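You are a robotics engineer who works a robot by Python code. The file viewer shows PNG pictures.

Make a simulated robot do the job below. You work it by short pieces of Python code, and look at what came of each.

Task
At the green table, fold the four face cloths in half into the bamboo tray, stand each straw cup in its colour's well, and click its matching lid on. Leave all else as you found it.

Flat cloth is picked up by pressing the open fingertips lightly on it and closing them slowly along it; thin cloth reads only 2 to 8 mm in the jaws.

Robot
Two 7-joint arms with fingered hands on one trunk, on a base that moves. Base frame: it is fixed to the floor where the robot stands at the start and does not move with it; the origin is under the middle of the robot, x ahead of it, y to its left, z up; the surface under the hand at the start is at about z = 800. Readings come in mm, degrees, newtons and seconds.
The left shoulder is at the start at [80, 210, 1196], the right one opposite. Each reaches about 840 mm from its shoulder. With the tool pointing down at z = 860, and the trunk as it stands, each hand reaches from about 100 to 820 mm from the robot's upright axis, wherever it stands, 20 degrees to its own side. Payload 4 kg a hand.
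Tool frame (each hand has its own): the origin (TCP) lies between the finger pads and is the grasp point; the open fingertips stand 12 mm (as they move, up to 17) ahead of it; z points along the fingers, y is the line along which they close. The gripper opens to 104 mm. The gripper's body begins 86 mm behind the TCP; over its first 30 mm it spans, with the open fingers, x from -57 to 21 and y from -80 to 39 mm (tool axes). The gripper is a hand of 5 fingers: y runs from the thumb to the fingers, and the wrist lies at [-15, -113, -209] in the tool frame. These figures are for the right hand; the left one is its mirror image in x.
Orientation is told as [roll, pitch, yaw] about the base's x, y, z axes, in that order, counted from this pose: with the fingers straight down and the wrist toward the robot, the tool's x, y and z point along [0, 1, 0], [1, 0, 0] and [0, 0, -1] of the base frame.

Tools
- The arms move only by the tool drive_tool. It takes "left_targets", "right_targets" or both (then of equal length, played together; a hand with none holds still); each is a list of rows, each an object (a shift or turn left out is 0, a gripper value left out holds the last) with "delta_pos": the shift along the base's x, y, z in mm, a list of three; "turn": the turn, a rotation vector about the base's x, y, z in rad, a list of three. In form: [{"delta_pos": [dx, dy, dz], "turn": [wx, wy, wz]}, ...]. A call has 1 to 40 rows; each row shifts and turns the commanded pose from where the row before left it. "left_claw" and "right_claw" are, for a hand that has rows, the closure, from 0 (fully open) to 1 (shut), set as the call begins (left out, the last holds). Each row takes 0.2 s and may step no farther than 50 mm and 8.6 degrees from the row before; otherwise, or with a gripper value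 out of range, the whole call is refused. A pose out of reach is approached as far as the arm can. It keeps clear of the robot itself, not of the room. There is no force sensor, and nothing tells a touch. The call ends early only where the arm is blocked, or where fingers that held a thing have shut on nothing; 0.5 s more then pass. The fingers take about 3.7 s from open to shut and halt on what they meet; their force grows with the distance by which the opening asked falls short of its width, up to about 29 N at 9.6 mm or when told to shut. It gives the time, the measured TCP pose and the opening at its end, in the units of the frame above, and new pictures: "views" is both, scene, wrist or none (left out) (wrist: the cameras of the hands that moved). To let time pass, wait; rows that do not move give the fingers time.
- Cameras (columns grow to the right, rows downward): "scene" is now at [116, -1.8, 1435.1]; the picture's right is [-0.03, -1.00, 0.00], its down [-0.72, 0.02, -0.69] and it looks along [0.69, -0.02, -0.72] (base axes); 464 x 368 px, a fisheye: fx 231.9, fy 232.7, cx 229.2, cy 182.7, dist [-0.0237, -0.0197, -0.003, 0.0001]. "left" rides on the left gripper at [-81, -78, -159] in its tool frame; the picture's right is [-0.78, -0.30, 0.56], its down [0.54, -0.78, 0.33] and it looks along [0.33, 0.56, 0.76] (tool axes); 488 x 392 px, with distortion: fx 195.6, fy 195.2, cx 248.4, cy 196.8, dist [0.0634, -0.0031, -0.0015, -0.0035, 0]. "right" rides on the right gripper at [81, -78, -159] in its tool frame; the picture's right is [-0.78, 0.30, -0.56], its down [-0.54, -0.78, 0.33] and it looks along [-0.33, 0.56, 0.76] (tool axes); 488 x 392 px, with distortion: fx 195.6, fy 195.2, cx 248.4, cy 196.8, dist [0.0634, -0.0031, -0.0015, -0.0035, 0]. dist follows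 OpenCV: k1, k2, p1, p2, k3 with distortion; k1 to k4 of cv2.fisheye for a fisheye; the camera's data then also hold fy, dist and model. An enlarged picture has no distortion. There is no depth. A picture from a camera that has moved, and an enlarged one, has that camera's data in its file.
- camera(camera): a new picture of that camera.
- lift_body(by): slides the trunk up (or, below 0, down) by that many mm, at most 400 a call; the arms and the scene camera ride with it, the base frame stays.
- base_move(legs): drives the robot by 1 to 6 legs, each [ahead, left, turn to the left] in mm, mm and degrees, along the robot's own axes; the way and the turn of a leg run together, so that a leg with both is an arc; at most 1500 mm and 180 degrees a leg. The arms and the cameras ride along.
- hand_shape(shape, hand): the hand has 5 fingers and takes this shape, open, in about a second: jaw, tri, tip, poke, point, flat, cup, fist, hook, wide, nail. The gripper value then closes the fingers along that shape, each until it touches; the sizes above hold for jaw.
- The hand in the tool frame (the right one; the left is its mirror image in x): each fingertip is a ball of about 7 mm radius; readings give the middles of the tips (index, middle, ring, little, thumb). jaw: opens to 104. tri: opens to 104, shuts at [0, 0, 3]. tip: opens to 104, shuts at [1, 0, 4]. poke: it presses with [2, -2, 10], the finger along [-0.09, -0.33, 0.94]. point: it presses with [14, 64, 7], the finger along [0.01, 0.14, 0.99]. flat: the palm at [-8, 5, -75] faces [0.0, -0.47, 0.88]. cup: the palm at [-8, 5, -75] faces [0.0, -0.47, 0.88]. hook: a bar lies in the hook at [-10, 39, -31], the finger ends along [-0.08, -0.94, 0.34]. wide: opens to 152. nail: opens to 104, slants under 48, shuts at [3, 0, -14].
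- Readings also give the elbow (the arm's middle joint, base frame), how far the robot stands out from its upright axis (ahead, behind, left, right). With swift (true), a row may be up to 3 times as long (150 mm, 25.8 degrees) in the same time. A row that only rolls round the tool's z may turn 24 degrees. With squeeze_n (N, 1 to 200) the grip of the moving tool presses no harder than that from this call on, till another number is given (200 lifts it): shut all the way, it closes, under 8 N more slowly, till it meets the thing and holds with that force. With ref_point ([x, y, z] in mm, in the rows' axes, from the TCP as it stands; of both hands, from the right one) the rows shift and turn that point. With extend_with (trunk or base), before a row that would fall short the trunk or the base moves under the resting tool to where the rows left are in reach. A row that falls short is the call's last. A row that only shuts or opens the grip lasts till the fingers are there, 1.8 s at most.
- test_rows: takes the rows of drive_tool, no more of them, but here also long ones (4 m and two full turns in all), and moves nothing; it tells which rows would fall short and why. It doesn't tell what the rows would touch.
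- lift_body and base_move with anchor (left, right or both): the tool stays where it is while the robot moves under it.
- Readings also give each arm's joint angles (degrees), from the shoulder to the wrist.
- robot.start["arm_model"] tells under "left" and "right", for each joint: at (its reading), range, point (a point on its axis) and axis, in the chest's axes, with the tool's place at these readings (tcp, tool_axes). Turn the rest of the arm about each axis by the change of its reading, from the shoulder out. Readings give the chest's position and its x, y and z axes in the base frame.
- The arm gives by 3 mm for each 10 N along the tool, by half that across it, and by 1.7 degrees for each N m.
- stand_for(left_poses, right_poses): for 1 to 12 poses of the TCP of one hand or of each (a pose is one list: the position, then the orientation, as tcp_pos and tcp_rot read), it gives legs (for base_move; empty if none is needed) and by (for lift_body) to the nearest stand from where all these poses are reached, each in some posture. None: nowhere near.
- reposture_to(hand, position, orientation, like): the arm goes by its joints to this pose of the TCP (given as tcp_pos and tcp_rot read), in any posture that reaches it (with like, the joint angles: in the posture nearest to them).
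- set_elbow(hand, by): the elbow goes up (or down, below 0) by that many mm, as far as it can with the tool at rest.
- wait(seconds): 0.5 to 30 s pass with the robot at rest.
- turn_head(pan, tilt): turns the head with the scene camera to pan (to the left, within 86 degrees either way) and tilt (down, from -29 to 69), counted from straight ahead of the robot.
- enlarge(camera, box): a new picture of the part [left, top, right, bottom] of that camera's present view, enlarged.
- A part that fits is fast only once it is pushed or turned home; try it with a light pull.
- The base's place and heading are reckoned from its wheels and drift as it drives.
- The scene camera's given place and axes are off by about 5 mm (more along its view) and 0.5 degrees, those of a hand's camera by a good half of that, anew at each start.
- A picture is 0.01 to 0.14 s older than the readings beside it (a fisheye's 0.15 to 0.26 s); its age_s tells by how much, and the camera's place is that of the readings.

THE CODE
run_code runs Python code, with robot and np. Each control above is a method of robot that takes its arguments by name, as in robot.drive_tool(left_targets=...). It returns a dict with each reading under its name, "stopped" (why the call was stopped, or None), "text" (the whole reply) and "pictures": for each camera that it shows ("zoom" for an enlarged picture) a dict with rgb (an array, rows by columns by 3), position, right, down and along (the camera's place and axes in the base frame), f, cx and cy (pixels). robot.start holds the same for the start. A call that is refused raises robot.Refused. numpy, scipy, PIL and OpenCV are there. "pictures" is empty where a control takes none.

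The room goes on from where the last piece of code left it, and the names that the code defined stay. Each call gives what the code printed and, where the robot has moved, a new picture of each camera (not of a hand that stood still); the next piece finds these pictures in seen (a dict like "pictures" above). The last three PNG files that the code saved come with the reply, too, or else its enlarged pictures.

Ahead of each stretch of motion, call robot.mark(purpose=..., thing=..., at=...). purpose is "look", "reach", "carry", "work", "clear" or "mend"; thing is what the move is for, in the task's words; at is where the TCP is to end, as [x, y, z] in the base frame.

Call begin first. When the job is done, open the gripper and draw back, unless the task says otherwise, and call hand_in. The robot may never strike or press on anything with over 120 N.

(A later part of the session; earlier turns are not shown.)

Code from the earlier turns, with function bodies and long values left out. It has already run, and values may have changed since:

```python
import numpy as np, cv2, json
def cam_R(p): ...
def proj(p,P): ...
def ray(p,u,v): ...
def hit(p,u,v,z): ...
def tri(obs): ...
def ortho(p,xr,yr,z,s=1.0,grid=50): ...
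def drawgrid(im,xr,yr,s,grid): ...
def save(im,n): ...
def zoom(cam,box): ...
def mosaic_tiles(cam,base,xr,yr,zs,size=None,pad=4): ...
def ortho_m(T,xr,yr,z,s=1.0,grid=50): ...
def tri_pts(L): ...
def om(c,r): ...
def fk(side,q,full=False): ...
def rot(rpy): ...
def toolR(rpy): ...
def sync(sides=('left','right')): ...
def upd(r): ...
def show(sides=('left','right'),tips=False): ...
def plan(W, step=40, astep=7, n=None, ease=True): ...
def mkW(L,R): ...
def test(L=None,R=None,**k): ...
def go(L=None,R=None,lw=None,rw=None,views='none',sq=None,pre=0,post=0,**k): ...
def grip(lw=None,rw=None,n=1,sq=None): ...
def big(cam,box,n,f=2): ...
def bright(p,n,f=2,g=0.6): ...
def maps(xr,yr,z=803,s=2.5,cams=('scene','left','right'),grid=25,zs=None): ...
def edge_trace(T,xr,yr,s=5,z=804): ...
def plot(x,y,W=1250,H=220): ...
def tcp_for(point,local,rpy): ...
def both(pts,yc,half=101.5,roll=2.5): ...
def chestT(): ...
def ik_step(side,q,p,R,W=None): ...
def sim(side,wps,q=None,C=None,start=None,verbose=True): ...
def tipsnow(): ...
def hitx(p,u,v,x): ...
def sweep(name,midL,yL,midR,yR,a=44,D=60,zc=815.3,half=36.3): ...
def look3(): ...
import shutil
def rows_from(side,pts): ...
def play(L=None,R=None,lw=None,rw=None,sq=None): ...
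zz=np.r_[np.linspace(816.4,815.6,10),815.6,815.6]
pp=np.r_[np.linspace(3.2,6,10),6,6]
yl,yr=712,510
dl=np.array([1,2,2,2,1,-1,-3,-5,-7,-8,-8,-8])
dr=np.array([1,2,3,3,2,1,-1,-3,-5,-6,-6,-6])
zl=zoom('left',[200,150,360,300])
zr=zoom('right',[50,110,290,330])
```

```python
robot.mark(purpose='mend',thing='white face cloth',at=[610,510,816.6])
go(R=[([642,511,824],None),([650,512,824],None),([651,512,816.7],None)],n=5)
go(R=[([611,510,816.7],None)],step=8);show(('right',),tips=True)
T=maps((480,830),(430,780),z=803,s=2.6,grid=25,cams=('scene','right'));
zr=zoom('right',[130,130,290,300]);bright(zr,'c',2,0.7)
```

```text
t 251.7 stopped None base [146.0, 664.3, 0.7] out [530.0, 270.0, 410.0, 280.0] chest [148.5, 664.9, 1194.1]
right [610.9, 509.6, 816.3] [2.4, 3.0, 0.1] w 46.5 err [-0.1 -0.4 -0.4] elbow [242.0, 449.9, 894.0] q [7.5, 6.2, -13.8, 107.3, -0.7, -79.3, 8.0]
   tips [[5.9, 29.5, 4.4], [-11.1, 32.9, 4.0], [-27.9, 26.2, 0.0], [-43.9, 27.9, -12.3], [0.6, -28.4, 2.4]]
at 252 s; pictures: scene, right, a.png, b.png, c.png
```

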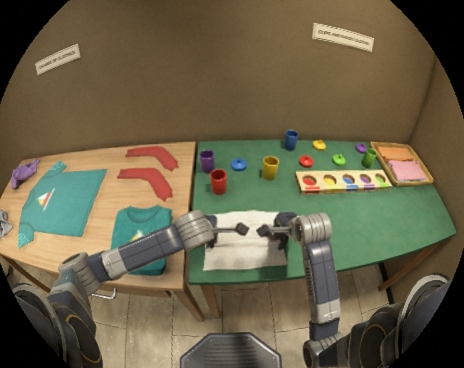

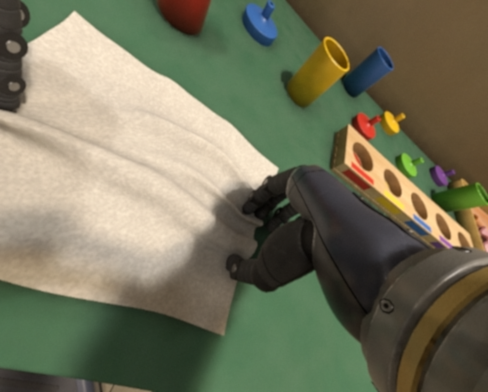

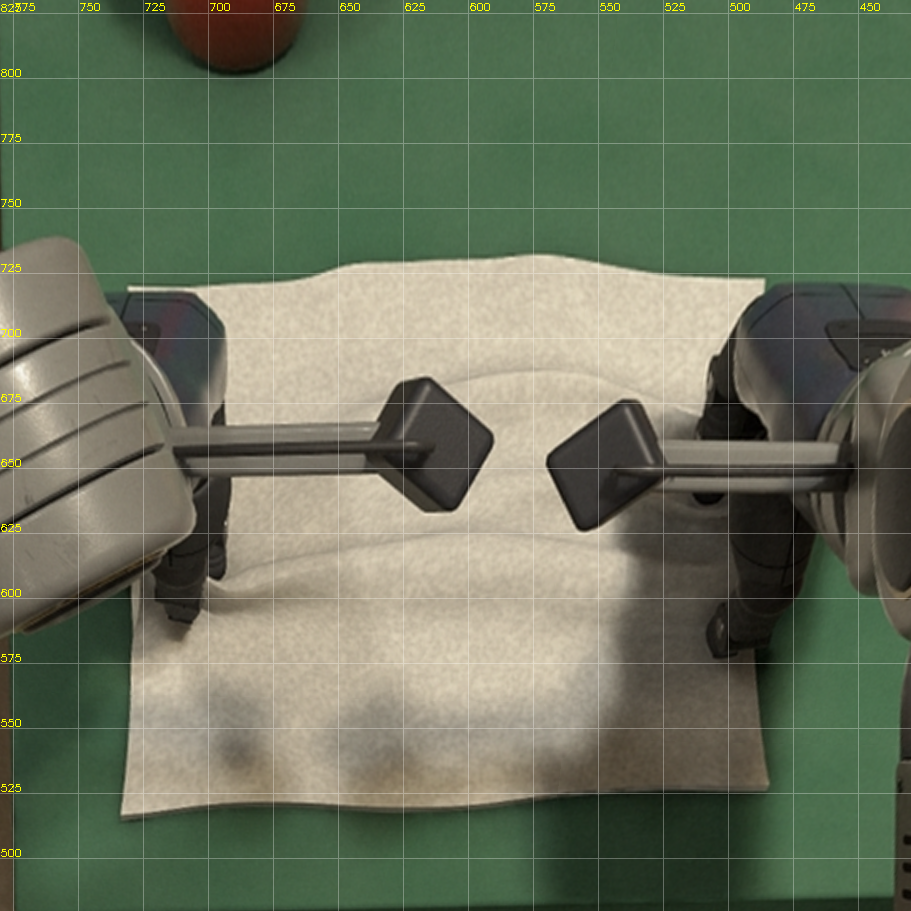

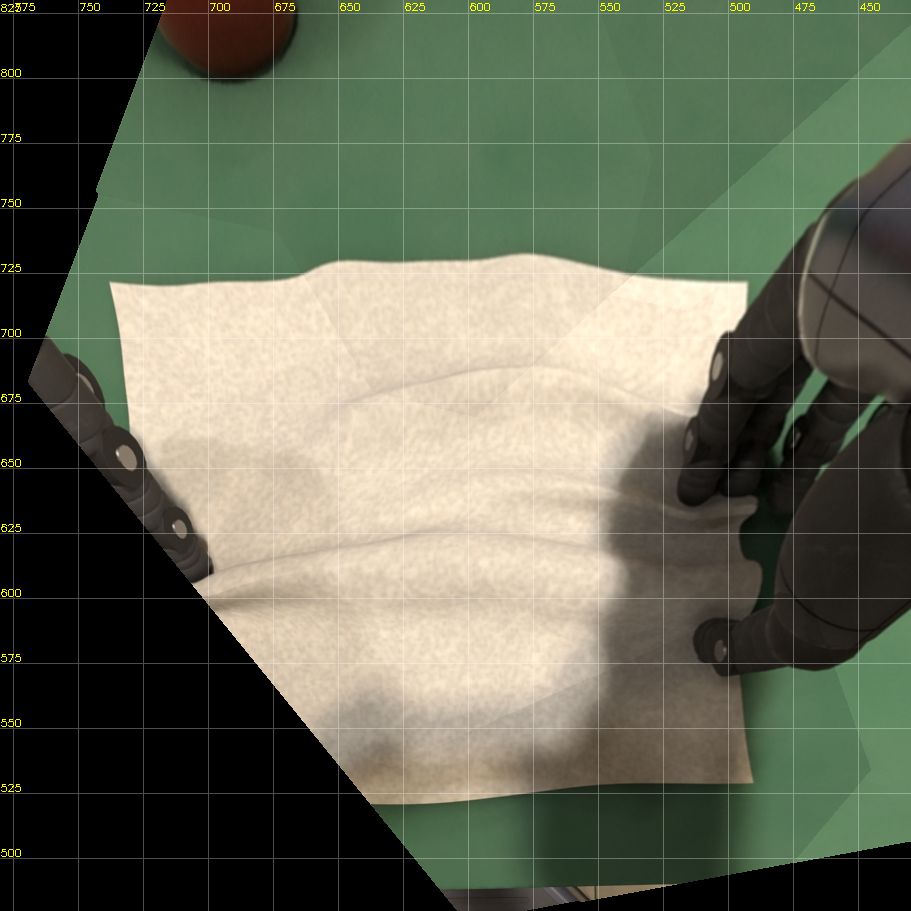

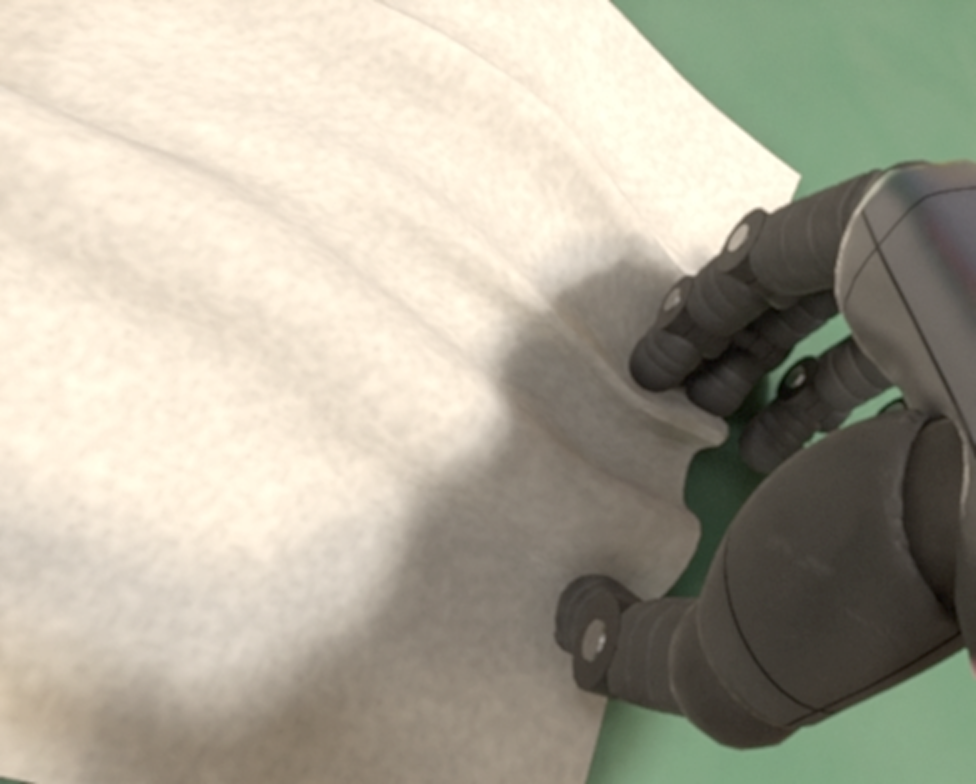

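```python
robot.mark(purpose='mend',thing='white face cloth',at=[612,511,815])
z2=np.r_[np.linspace(816.2,815.0,8),815,815,815];p2=np.r_[np.linspace(2.6,1,8),1,1,1]
play(R=[([612,511,z],[2.5,p,0]) for z,p in zip(z2,p2)],rw=4);show(tips=True)
T=maps((480,830),(430,780),z=803,s=2.6,grid=25,cams=('scene',));
zr=zoom('right',[150,170,290,300]);bright(zr,'c',2,0.7)
zl=zoom('left',[380,40,488,160]);bright(zl,'b',2,0.7)
```

```text
t 254.4 stopped None base [146.0, 664.3, 0.7] out [520.0, 270.0, 410.0, 280.0] chest [147.5, 665.0, 1194.1]
left [605.4, 713.4, 816.0] [-2.5, 5.8, -0.1] w 0.6 err [0.4 1.  0.4] elbow [398.0, 1012.0, 991.0] q [32.0, 47.4, -90.7, 99.4, 20.3, -80.4, 66.3]
   tips [[-6.1, 5.6, 5.0], [10.9, 15.2, 2.1], [27.4, 2.3, 0.4], [41.4, 5.7, -11.8], [3.1, -9.5, 3.2]]
right [611.4, 510.7, 816.6] [2.2, 0.9, 0.1] w 9.6 err [-0.6 -0.3  1.6] elbow [233.0, 451.0, 894.0] q [7.4, 4.6, -14.0, 108.1, -1.7, -76.4, 8.2]
   tips [[6.6, 15.1, 5.0], [-9.8, 12.5, 4.0], [-27.9, 7.0, 1.4], [-42.3, 9.4, -11.7], [3.1, -0.9, -0.4]]
at 254 s; pictures: scene, right, a.png, c.png, b.png
```

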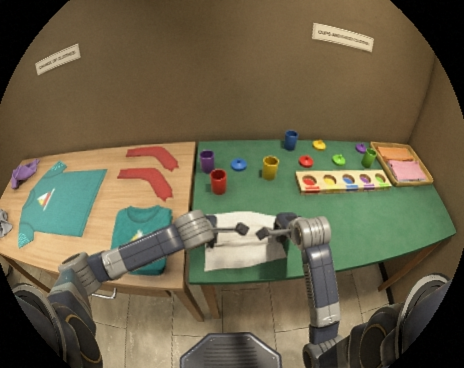

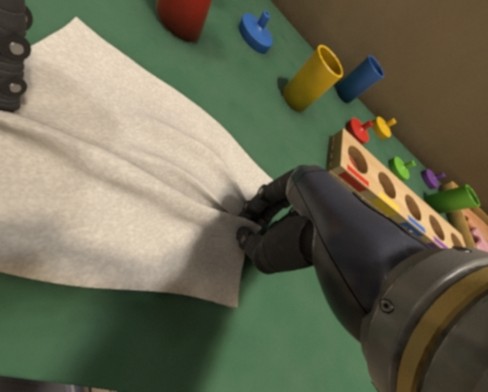

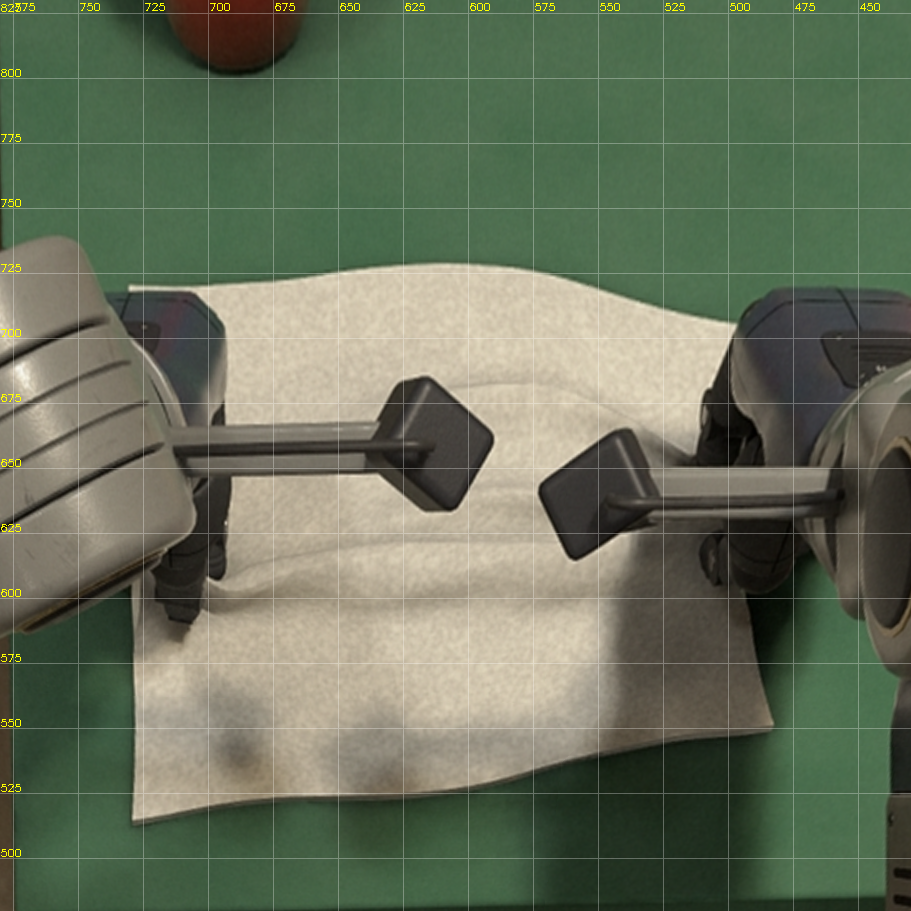

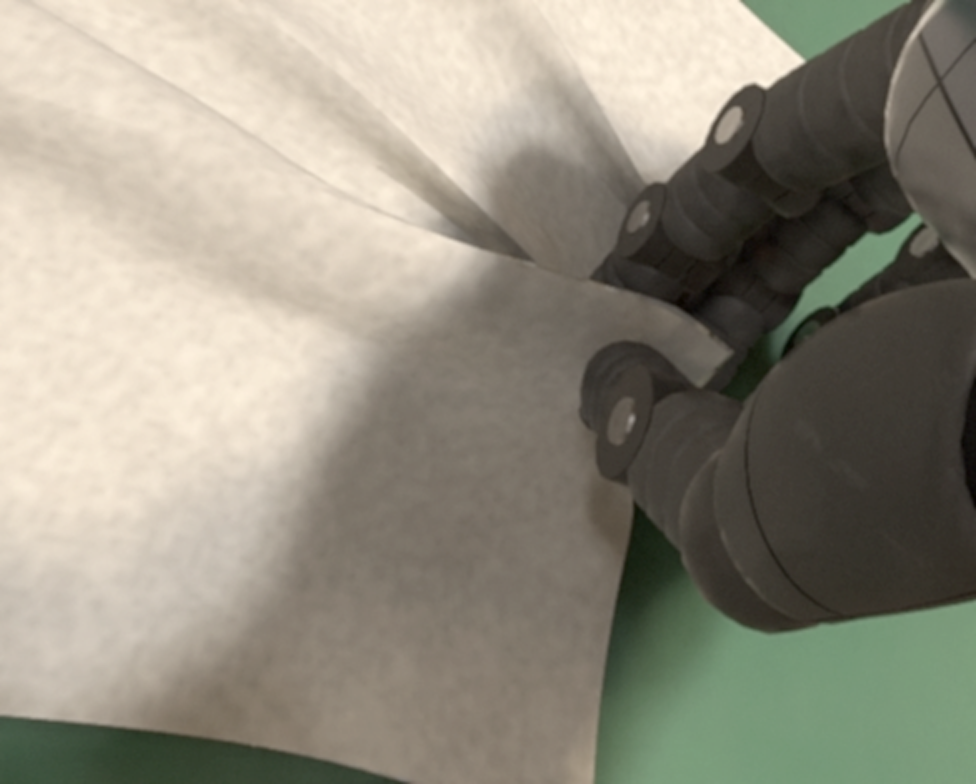

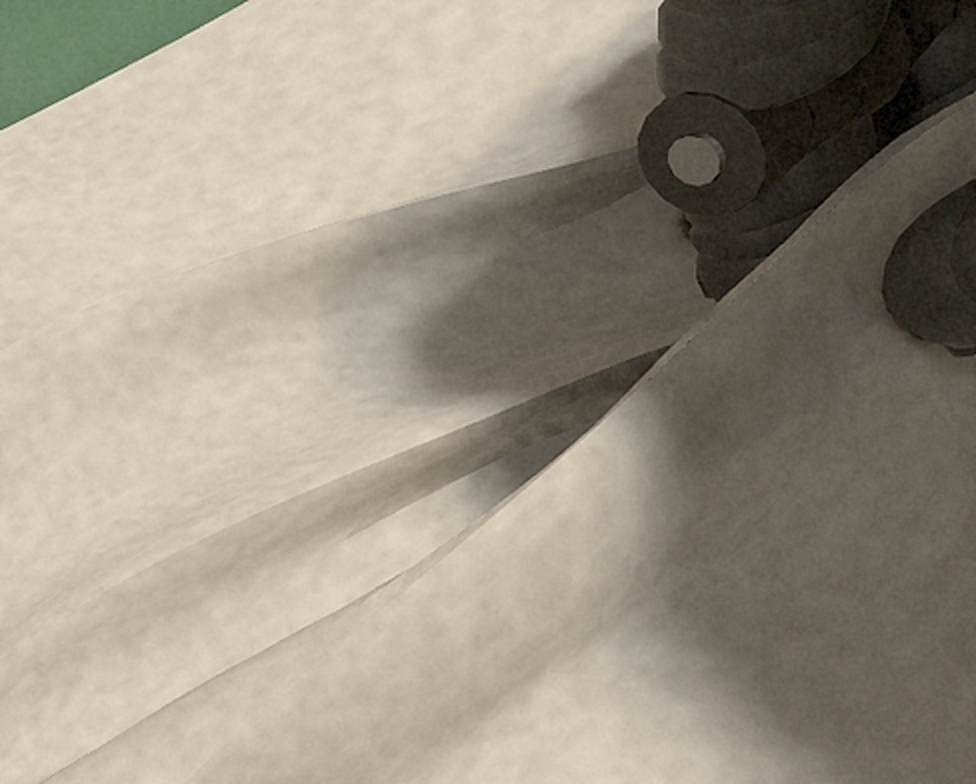

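```python
robot.mark(purpose='carry',thing='white face cloth',at=[612,511,860])
go(L=[([606,712.5,860],[-2.5,3,0])],R=[([612,510.5,858],[2.5,2,0])],step=12);show(tips=True)
T=maps((480,830),(430,780),z=803,s=2.6,grid=25,cams=('scene',));
zr=zoom('right',[100,130,300,300]);bright(zr,'c',2,0.8)
zl=zoom('left',[340,40,488,200]);bright(zl,'b',2,0.8)
```

```text
t 256.0 stopped None base [146.0, 664.3, 0.7] out [520.0, 270.0, 410.0, 280.0] chest [148.9, 664.9, 1194.1]
left [606.6, 713.2, 860.1] [-2.6, 3.0, 0.4] w 0.6 err [0.6 0.7 0.1] elbow [408.0, 1012.0, 1000.0] q [30.7, 49.8, -86.8, 105.1, 20.6, -86.6, 67.1]
   tips [[-6.1, 5.7, 5.9], [10.9, 15.2, 2.1], [27.4, 2.3, 0.4], [41.4, 5.7, -11.8], [2.2, -9.1, 3.8]]
right [611.1, 511.1, 857.0] [2.7, 2.3, 0.0] w 6.0 err [-0.9  0.6 -1. ] elbow [262.0, 448.0, 895.0] q [6.9, 10.2, -13.7, 111.9, 0.0, -87.0, 9.0]
   tips [[6.0, 13.3, 6.0], [-10.8, 12.0, 3.5], [-28.0, 4.9, 1.1], [-42.8, 7.1, -11.8], [1.5, -3.4, 0.0]]
at 256 s; pictures: scene, right, left, a.png, c.png, b.png
```

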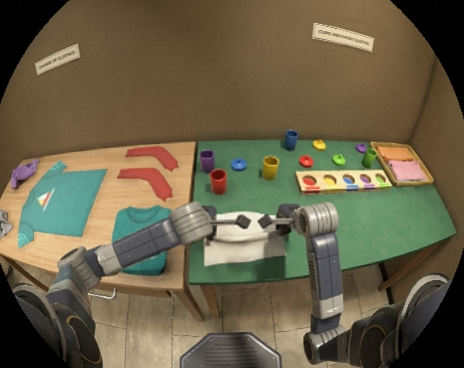

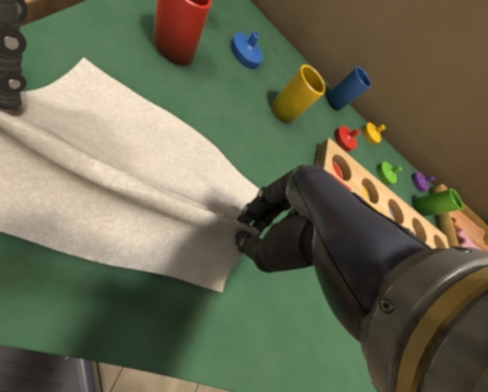

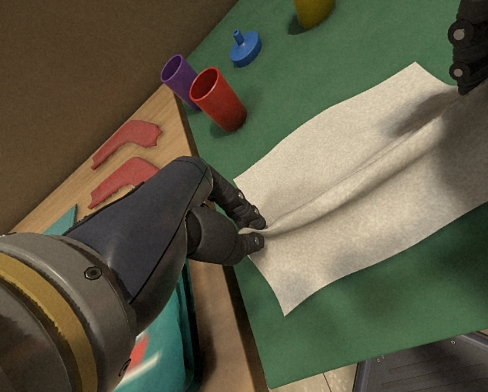

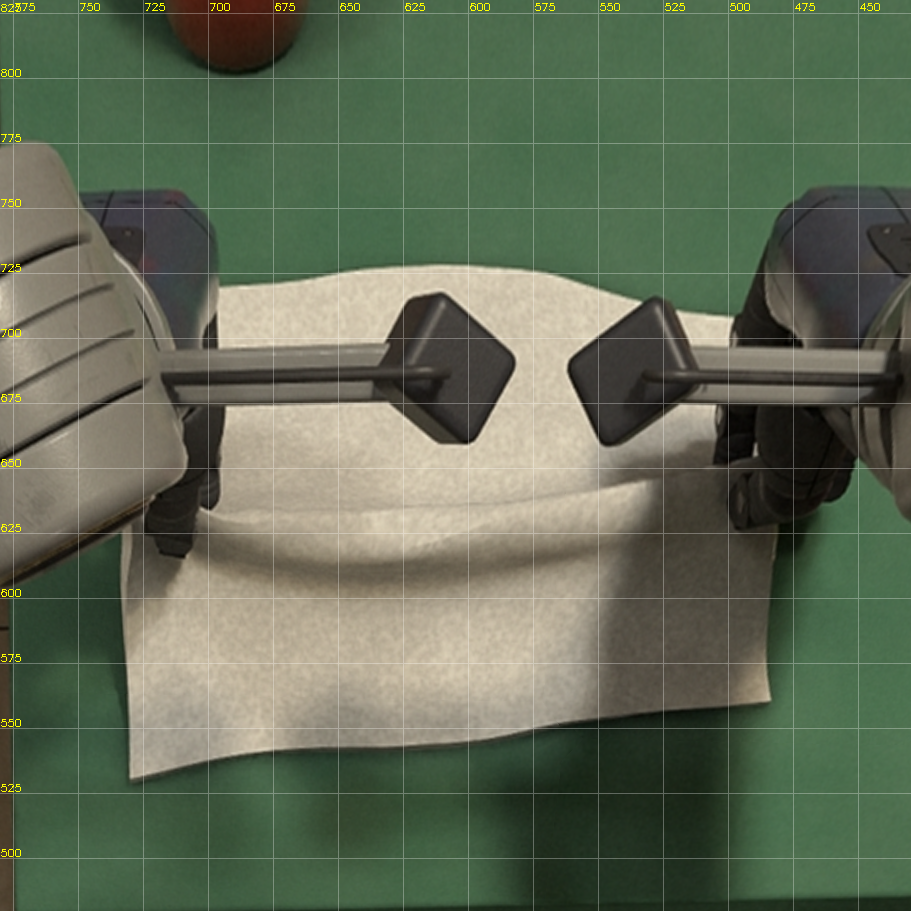

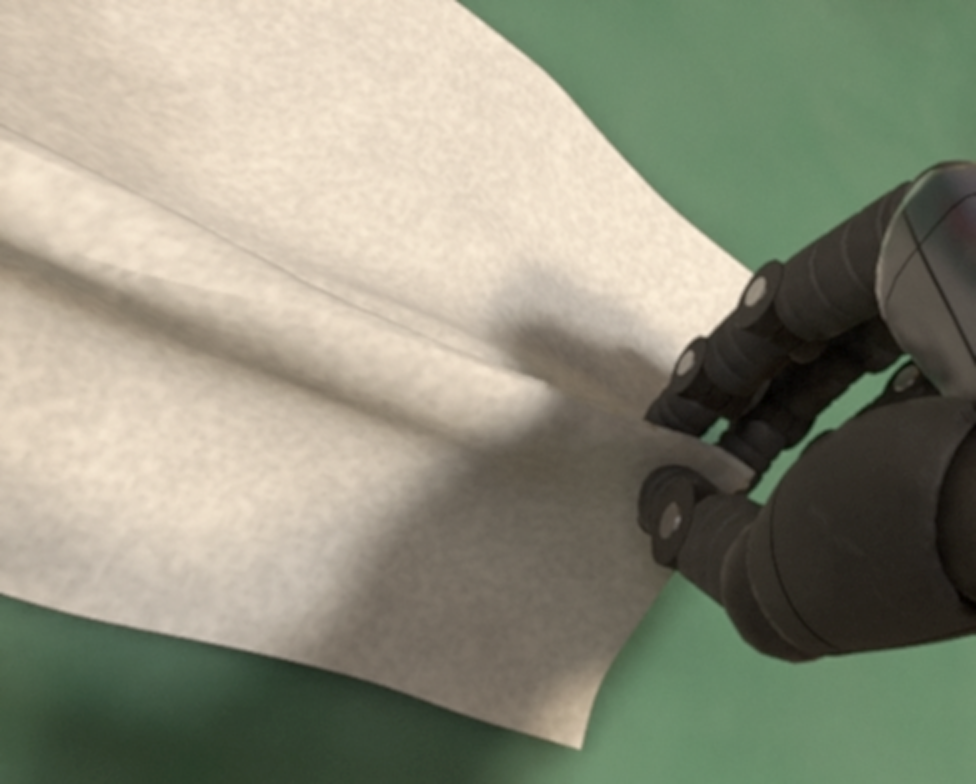

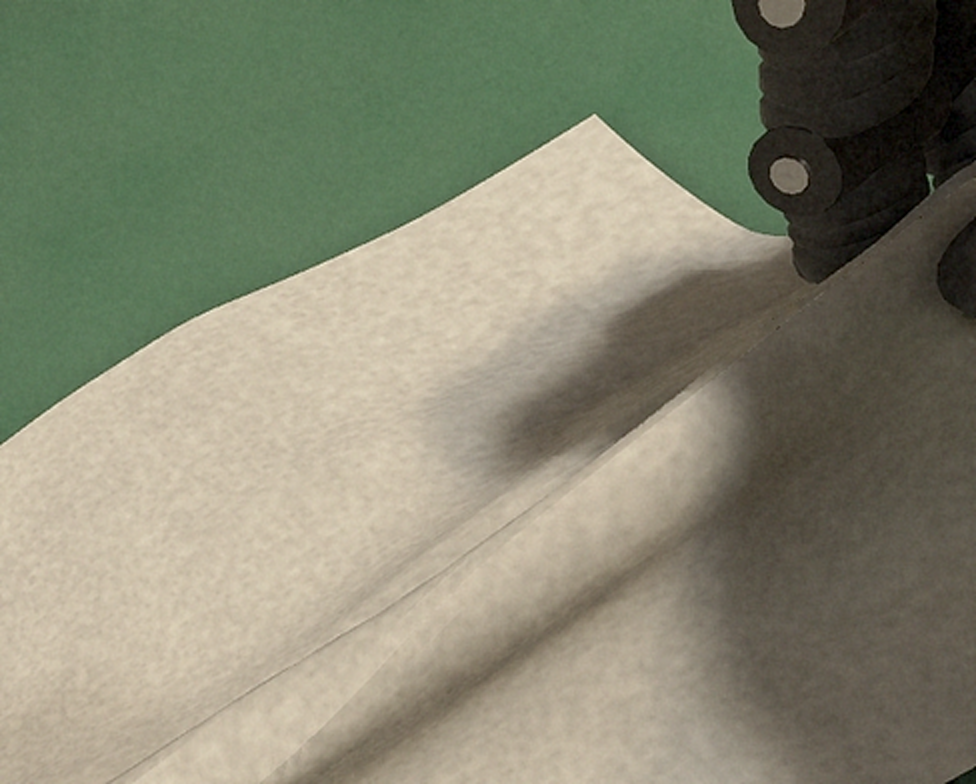

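```python
robot.mark(purpose='mend',thing='white face cloth',at=[650,510,845])
go(L=[([612,712,832],[-2.5,4,0])],R=[([620,510,832],[2.5,4,0])],step=12)
go(L=[([614,712,834],[-2.5,6,0])],R=[([621,510,834],[2.5,6,0])],lw=58,rw=58,n=5)
go(L=[([625,712,852],[-2.5,11,0]),([655,712,846],[-2.5,15,0])],R=[([630,510,852],[2.5,11,0]),([650,510,846],[2.5,15,0])],step=14);show(tips=True)
T=maps((480,830),(430,780),z=803,s=2.6,grid=25,cams=('scene','right'));
```

```text
t 260.5 stopped None base [146.0, 664.3, 0.7] out [580.0, 270.0, 390.0, 280.0] chest [149.4, 664.8, 1194.4]
left [655.7, 712.6, 845.8] [-2.2, 14.8, 0.1] w 56.7 err [ 0.7  0.6 -0.2] elbow [444.0, 990.0, 1025.0] q [22.0, 56.5, -77.1, 85.0, 37.7, -83.7, 56.7]
   tips [[-5.0, 35.6, 4.1], [11.2, 36.0, 3.9], [29.0, 37.0, -0.2], [43.6, 38.7, -11.7], [-0.2, -36.7, 2.9]]
right [649.3, 509.6, 844.9] [2.5, 15.1, 0.0] w 56.4 err [-0.7 -0.4 -1.1] elbow [341.0, 442.0, 916.0] q [5.6, 25.8, -12.4, 93.5, 4.6, -96.5, 9.9]
   tips [[6.2, 35.9, 3.6], [-11.4, 36.3, 4.0], [-27.8, 37.6, 0.6], [-42.1, 38.8, -12.2], [0.0, -37.0, 2.8]]
at 261 s; pictures: scene, right, left, a.png, b.png
```

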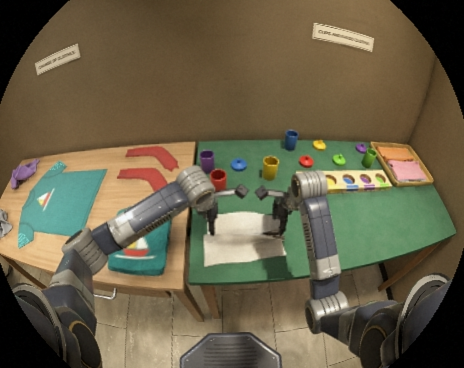

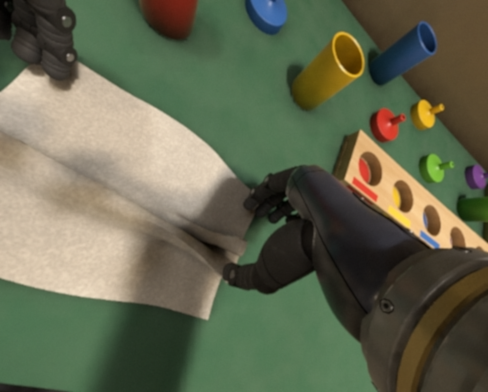

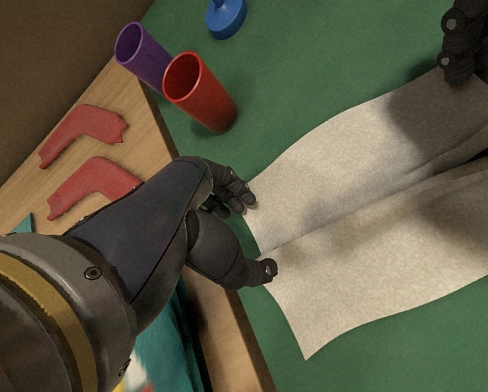

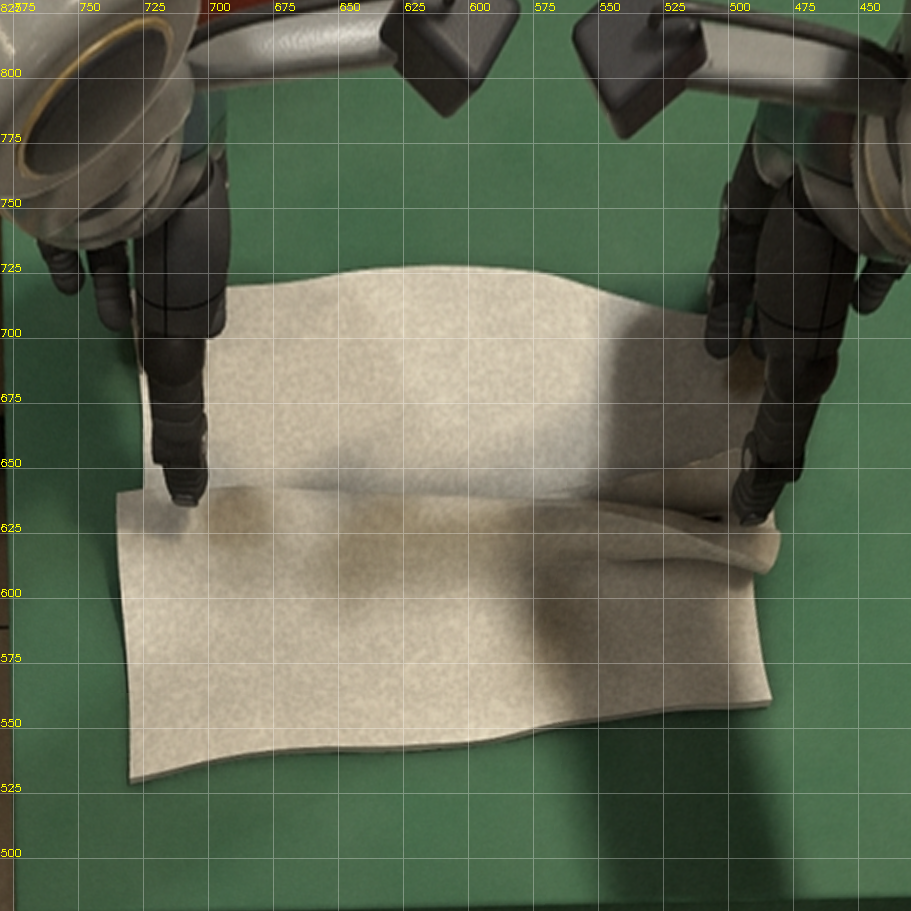

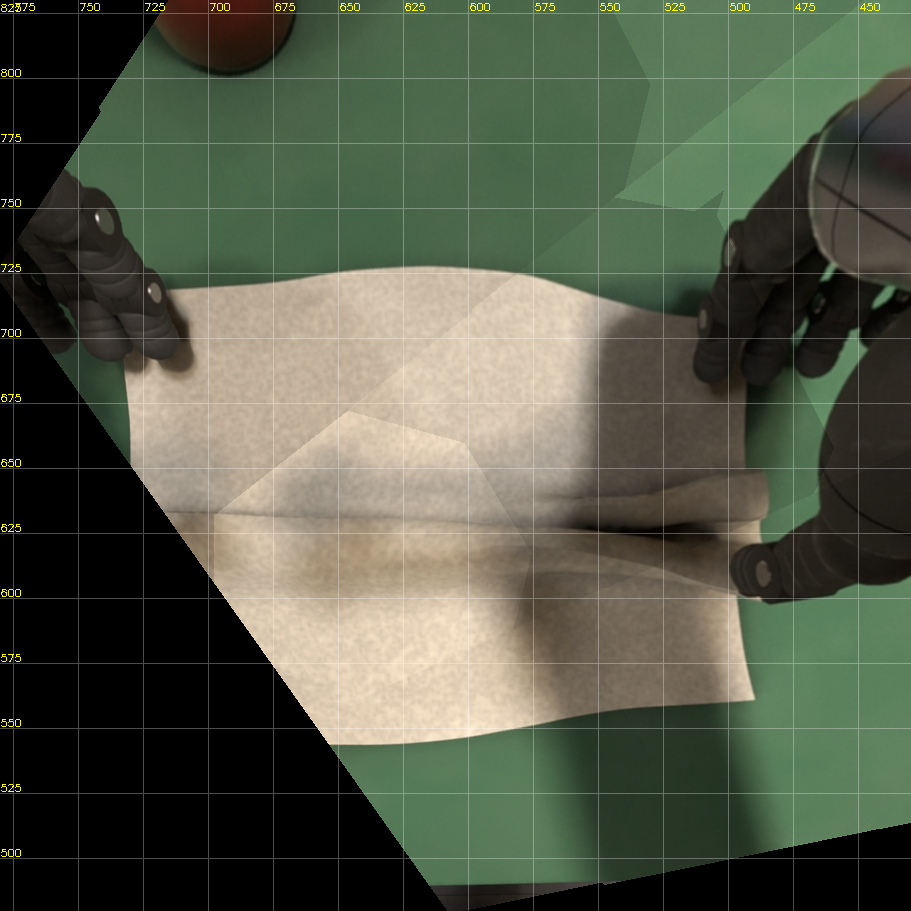

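```python
robot.mark(purpose='mend',thing='white face cloth',at=[753,512,823.5])
go(L=[([655,711,823.4],None)],R=[([651,512,823.8],None)],step=10)
go(L=[([721,711,823.4],None)],R=[([753,511,823.8],None)],step=12);show(tips=True)
T=maps((480,830),(430,780),z=803,s=2.6,grid=25);
```

```text
t 264.3 stopped None base [146.0, 664.3, 0.7] out [680.0, 270.0, 370.0, 280.0] chest [148.7, 664.8, 1193.5]
left [721.9, 711.2, 823.8] [-2.2, 14.8, 0.1] w 57.6 err [0.9 0.2 0.4] elbow [467.0, 961.0, 1039.0] q [14.3, 60.0, -73.6, 65.8, 41.0, -74.4, 49.1]
   tips [[-5.0, 35.6, 4.1], [11.2, 36.0, 3.9], [29.0, 37.0, -0.2], [43.6, 38.7, -11.7], [-0.2, -36.7, 2.9]]
right [751.7, 511.4, 823.6] [2.5, 15.0, 0.0] w 58.8 err [-1.3  0.4 -0.2] elbow [413.0, 445.0, 956.0] q [3.1, 41.6, -11.2, 64.5, 6.6, -83.3, 9.1]
   tips [[6.5, 36.7, 4.4], [-10.8, 35.2, 4.2], [-27.8, 37.6, 0.6], [-42.1, 38.8, -12.2], [0.0, -37.0, 2.8]]
at 264 s; pictures: scene, right, left, a.png, b.png, c.png
```

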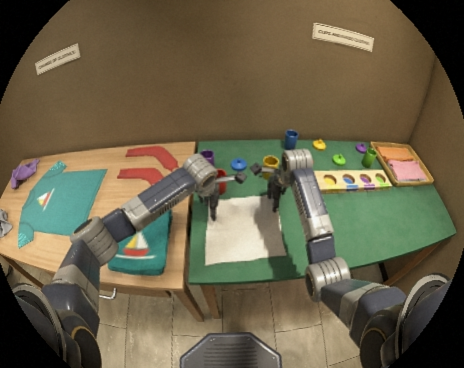

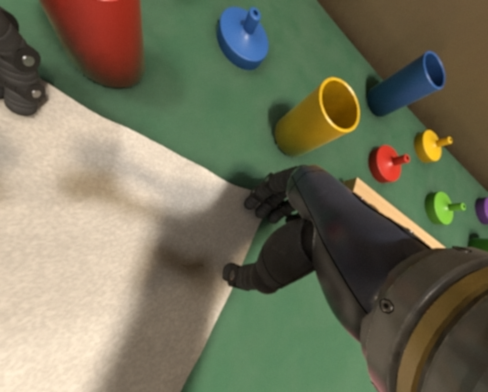

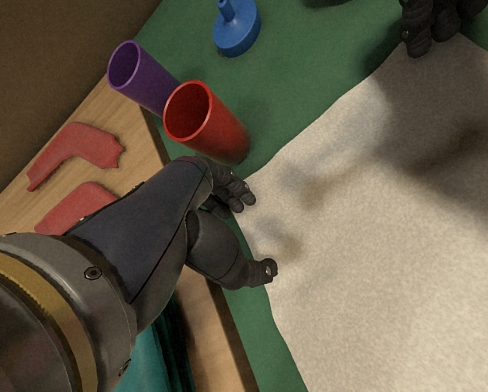

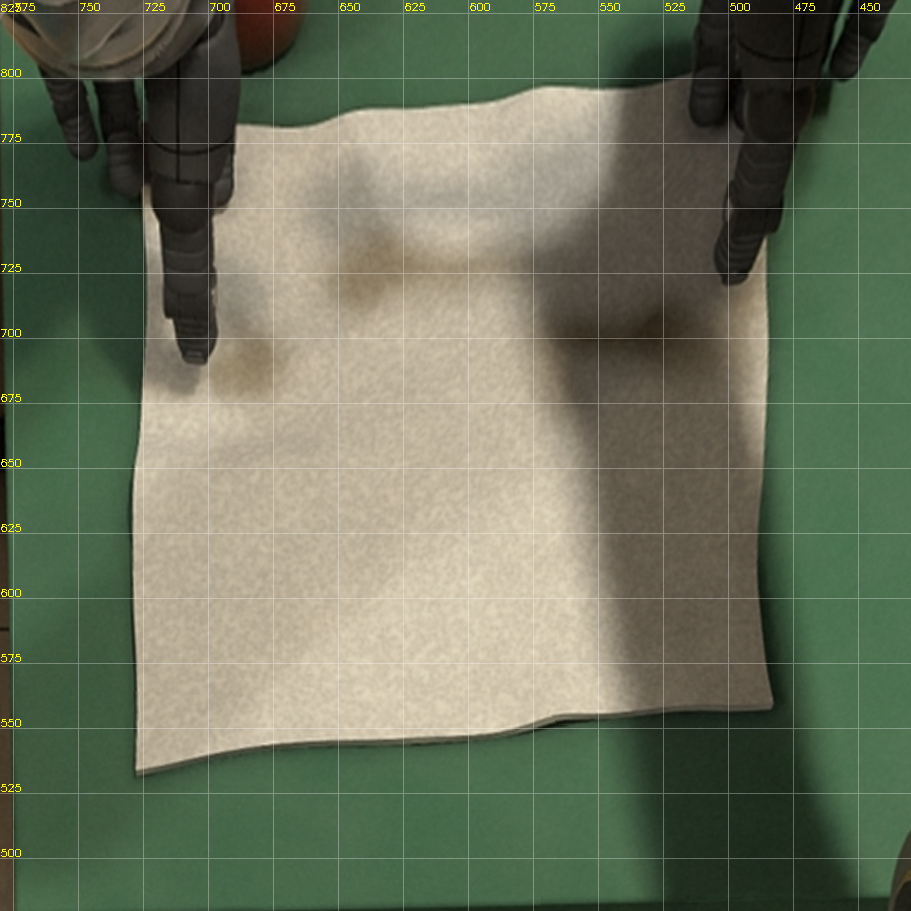

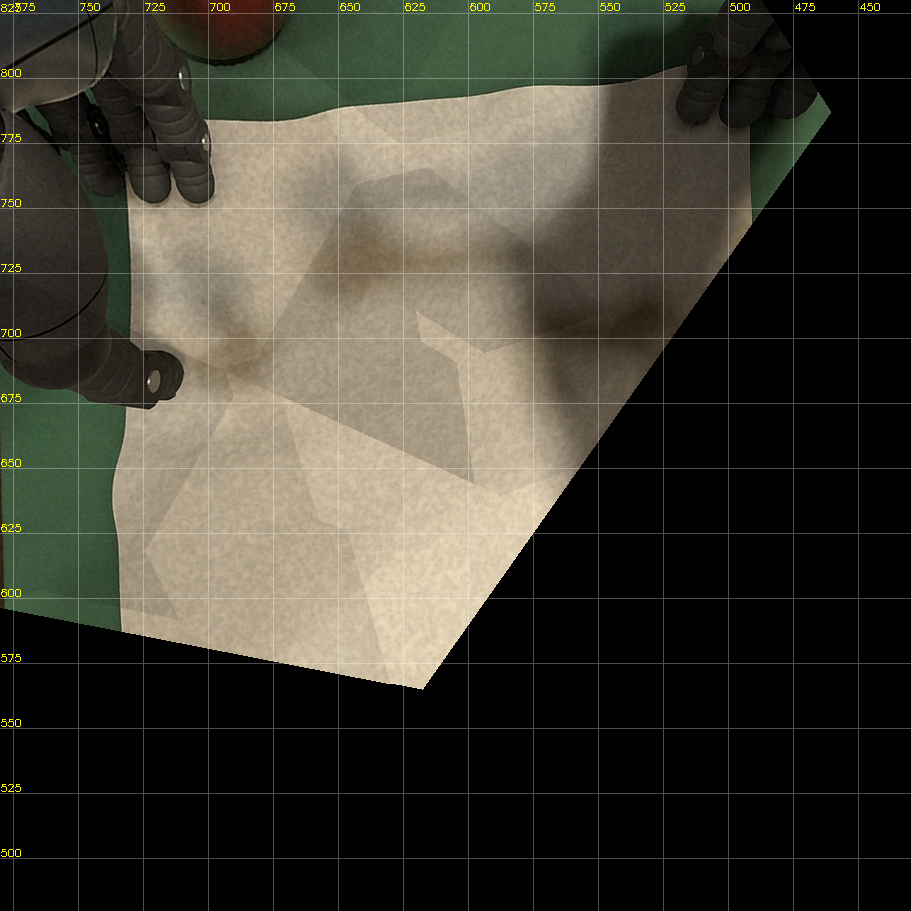

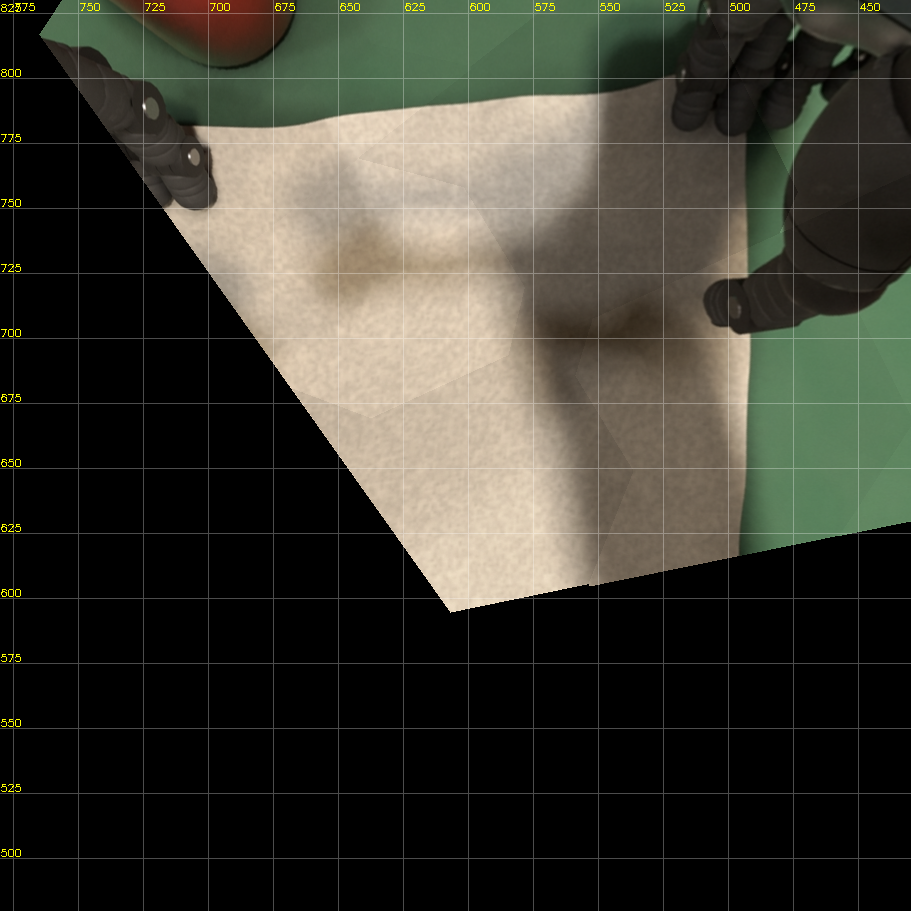

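```python
xl,xr=662+40-36,682+38-36;yl,yr=712.5,510.5
robot.mark(purpose='reach',thing='white face cloth',at=[xr,yr,816.5])
go(L=[([717,711,835],[-2.5,13,0]),([xl+6,yl,835],[-2.5,5,0]),([xl,yl,826],[-2.5,3,0]),([xl-0.5,yl,816.0],None)],R=[([748,511,835],[2.5,13,0]),([xr+6,yr,835],[2.5,5,0]),([xr,yr,826],[2.5,3,0]),([xr,yr,816.7],None)],step=16);show()
robot.mark(purpose='work',thing='white face cloth',at=[xr-32,yr,816.5])
go(L=[([xl-32,yl,816.0],None)],R=[([xr-32,yr,816.7],None)],step=8);show(tips=True)
zl=zoom('left',[200,150,360,300]);zr=zoom('right',[130,150,290,300])
T=maps((480,830),(430,780),z=803,s=2.6,grid=25,cams=('scene',));shutil.copy('a.png','c.png');bright(zl,'a',2,1.0);bright(zr,'b',2,0.7)
```

```text
t 266.4 stopped None base [146.0, 664.3, 0.7] out [600.0, 270.0, 400.0, 280.0] chest [148.8, 664.9, 1193.8]
left [666.6, 712.6, 816.1] [-2.5, 3.0, 0.2] w 57.9 err [1.1 0.1 0.1] elbow [418.0, 998.0, 1000.0] q [26.5, 50.0, -84.4, 88.8, 21.3, -74.2, 62.4]
right [683.2, 510.5, 816.7] [2.3, 3.0, -0.2] w 59.1 err [-0.8  0.   0. ] elbow [309.0, 445.0, 904.0] q [5.6, 19.3, -12.6, 92.4, 1.2, -77.2, 9.4]
t 267.9 stopped None base [146.1, 664.3, 0.7] out [570.0, 270.0, 410.0, 280.0] chest [149.2, 665.0, 1194.4]
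left [635.7, 713.0, 816.3] [-2.5, 3.0, 0.1] w 57.6 err [1.7 0.5 0.3] elbow [403.0, 1006.0, 992.0] q [30.1, 47.7, -88.1, 95.3, 18.4, -77.2, 65.0]
   tips [[-5.0, 35.6, 4.1], [11.2, 36.0, 3.9], [29.0, 37.0, -0.2], [43.6, 38.7, -11.7], [-0.2, -36.7, 2.9]]
right [652.2, 510.3, 816.3] [2.2, 2.8, -0.2] w 46.5 err [ 0.2 -0.2 -0.4] elbow [280.0, 447.0, 898.0] q [5.9, 13.6, -12.7, 99.2, 0.1, -78.2, 9.0]
   tips [[6.4, 30.5, 4.2], [-11.1, 34.2, 3.8], [-27.9, 25.8, 0.5], [-42.3, 28.0, -12.1], [-0.6, -28.0, 2.0]]
at 268 s; pictures: scene, right, left, c.png, a.png, b.png
```

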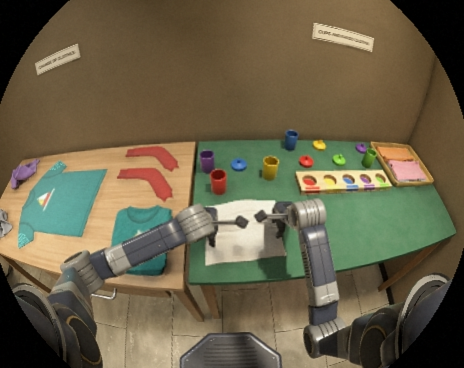

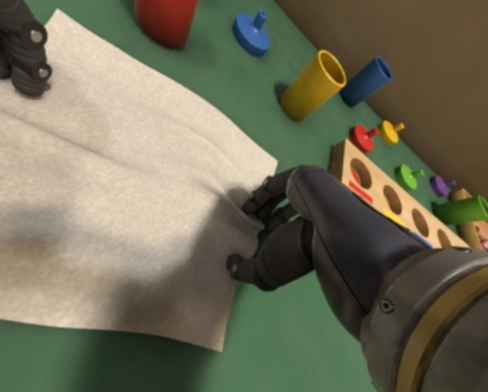

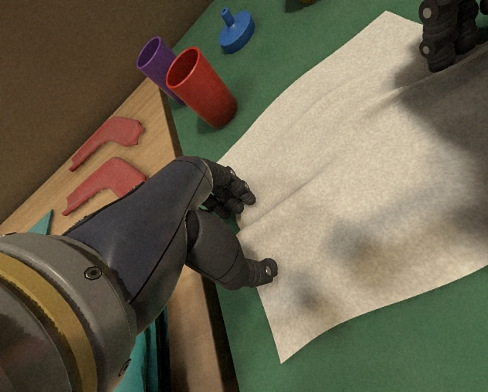

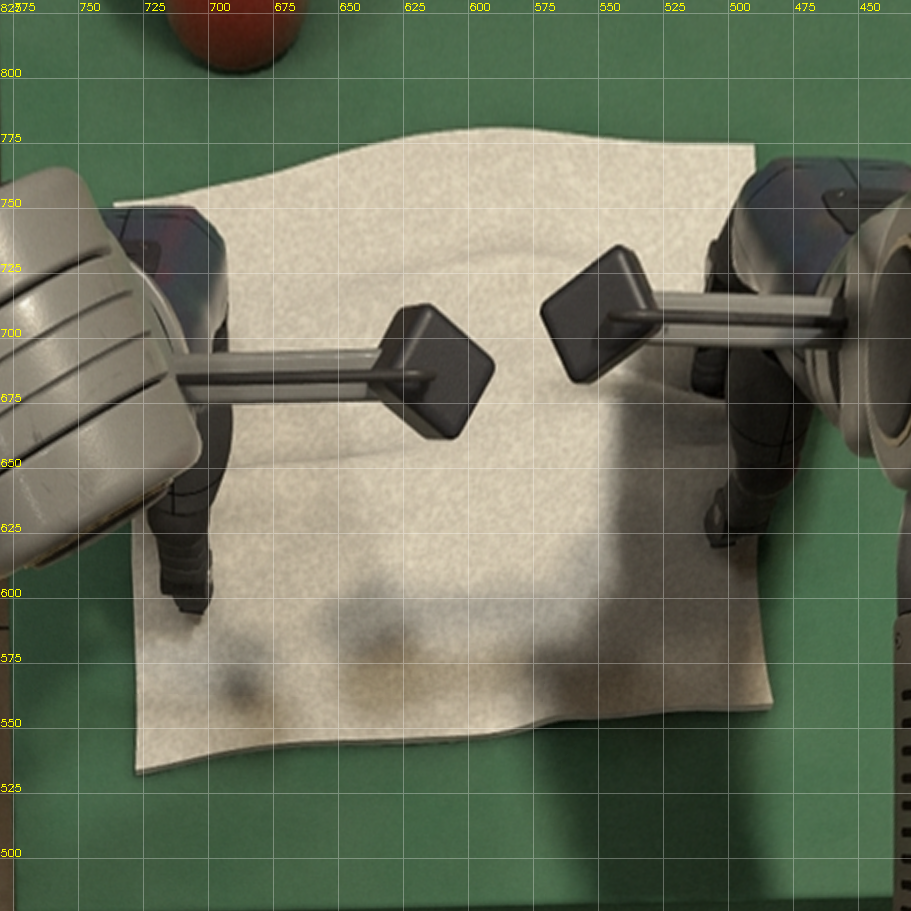

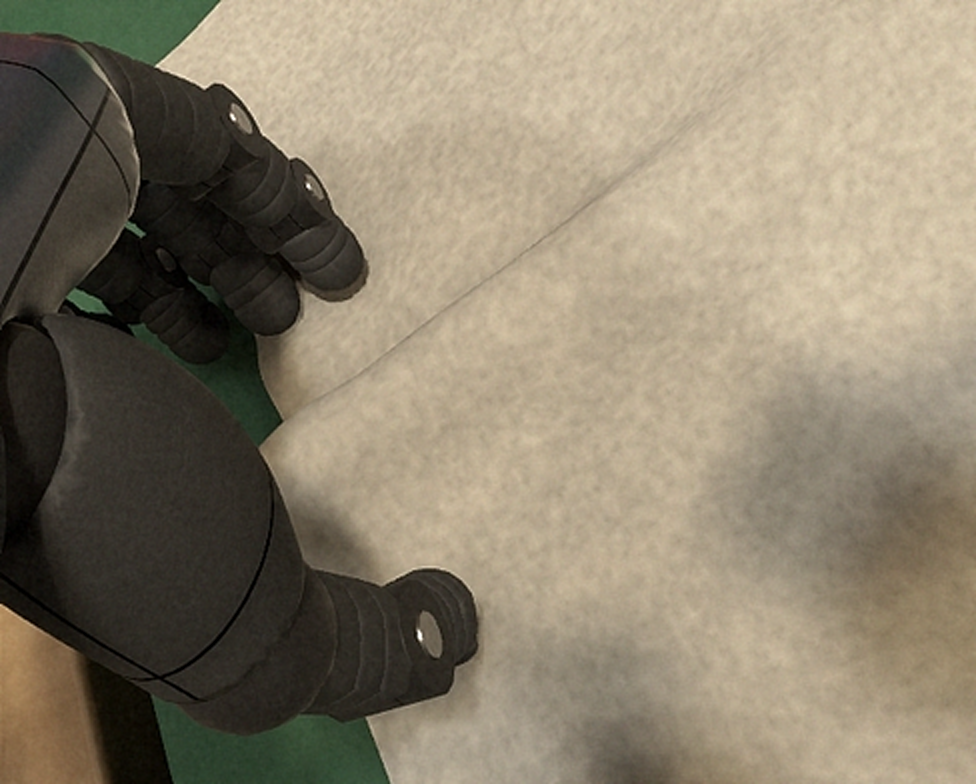

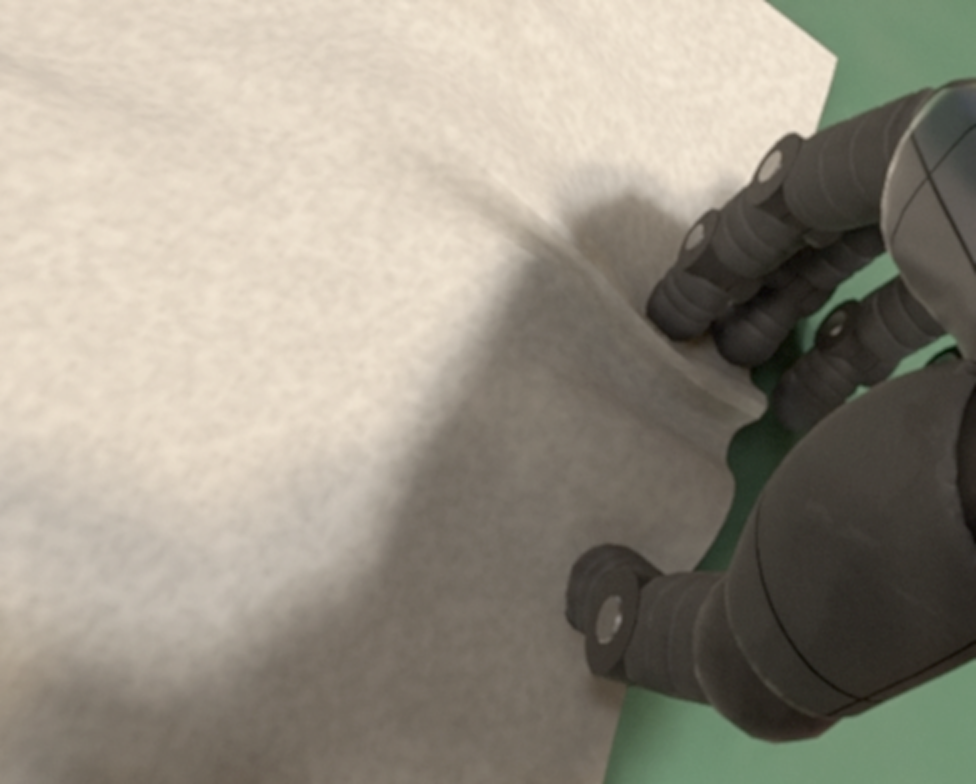

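```python
robot.mark(purpose='mend',thing='white face cloth',at=[692,510.5,818.2])
go(R=[([686,yr,817.2],[2.5,5,0])],step=10)
go(R=[([687,yr,826],[2.5,5,0]),([692,yr,827],[2.5,5,0])],rw=60,n=4,post=0);show(('right',),tips=True)
T=maps((480,830),(430,780),z=803,s=2.6,grid=25,cams=('scene','right'))
zr=zoom('right',[100,130,300,330]);bright(zr,'c',2,0.7)
```

```text
t 270.7 stopped None base [146.1, 664.3, 0.7] out [610.0, 270.0, 410.0, 280.0] chest [149.1, 664.8, 1194.3]
right [691.6, 510.2, 825.6] [2.3, 4.9, -0.1] w 58.2 err [-0.4 -0.3 -1.4] elbow [328.0, 444.0, 911.0] q [5.1, 23.0, -12.1, 90.1, 2.2, -80.3, 9.4]
   tips [[5.3, 37.1, 4.8], [-10.9, 36.9, 4.2], [-28.1, 37.2, 0.2], [-43.0, 38.9, -11.7], [0.2, -37.7, 2.3]]
at 271 s; pictures: scene, right, a.png, b.png, c.png
```

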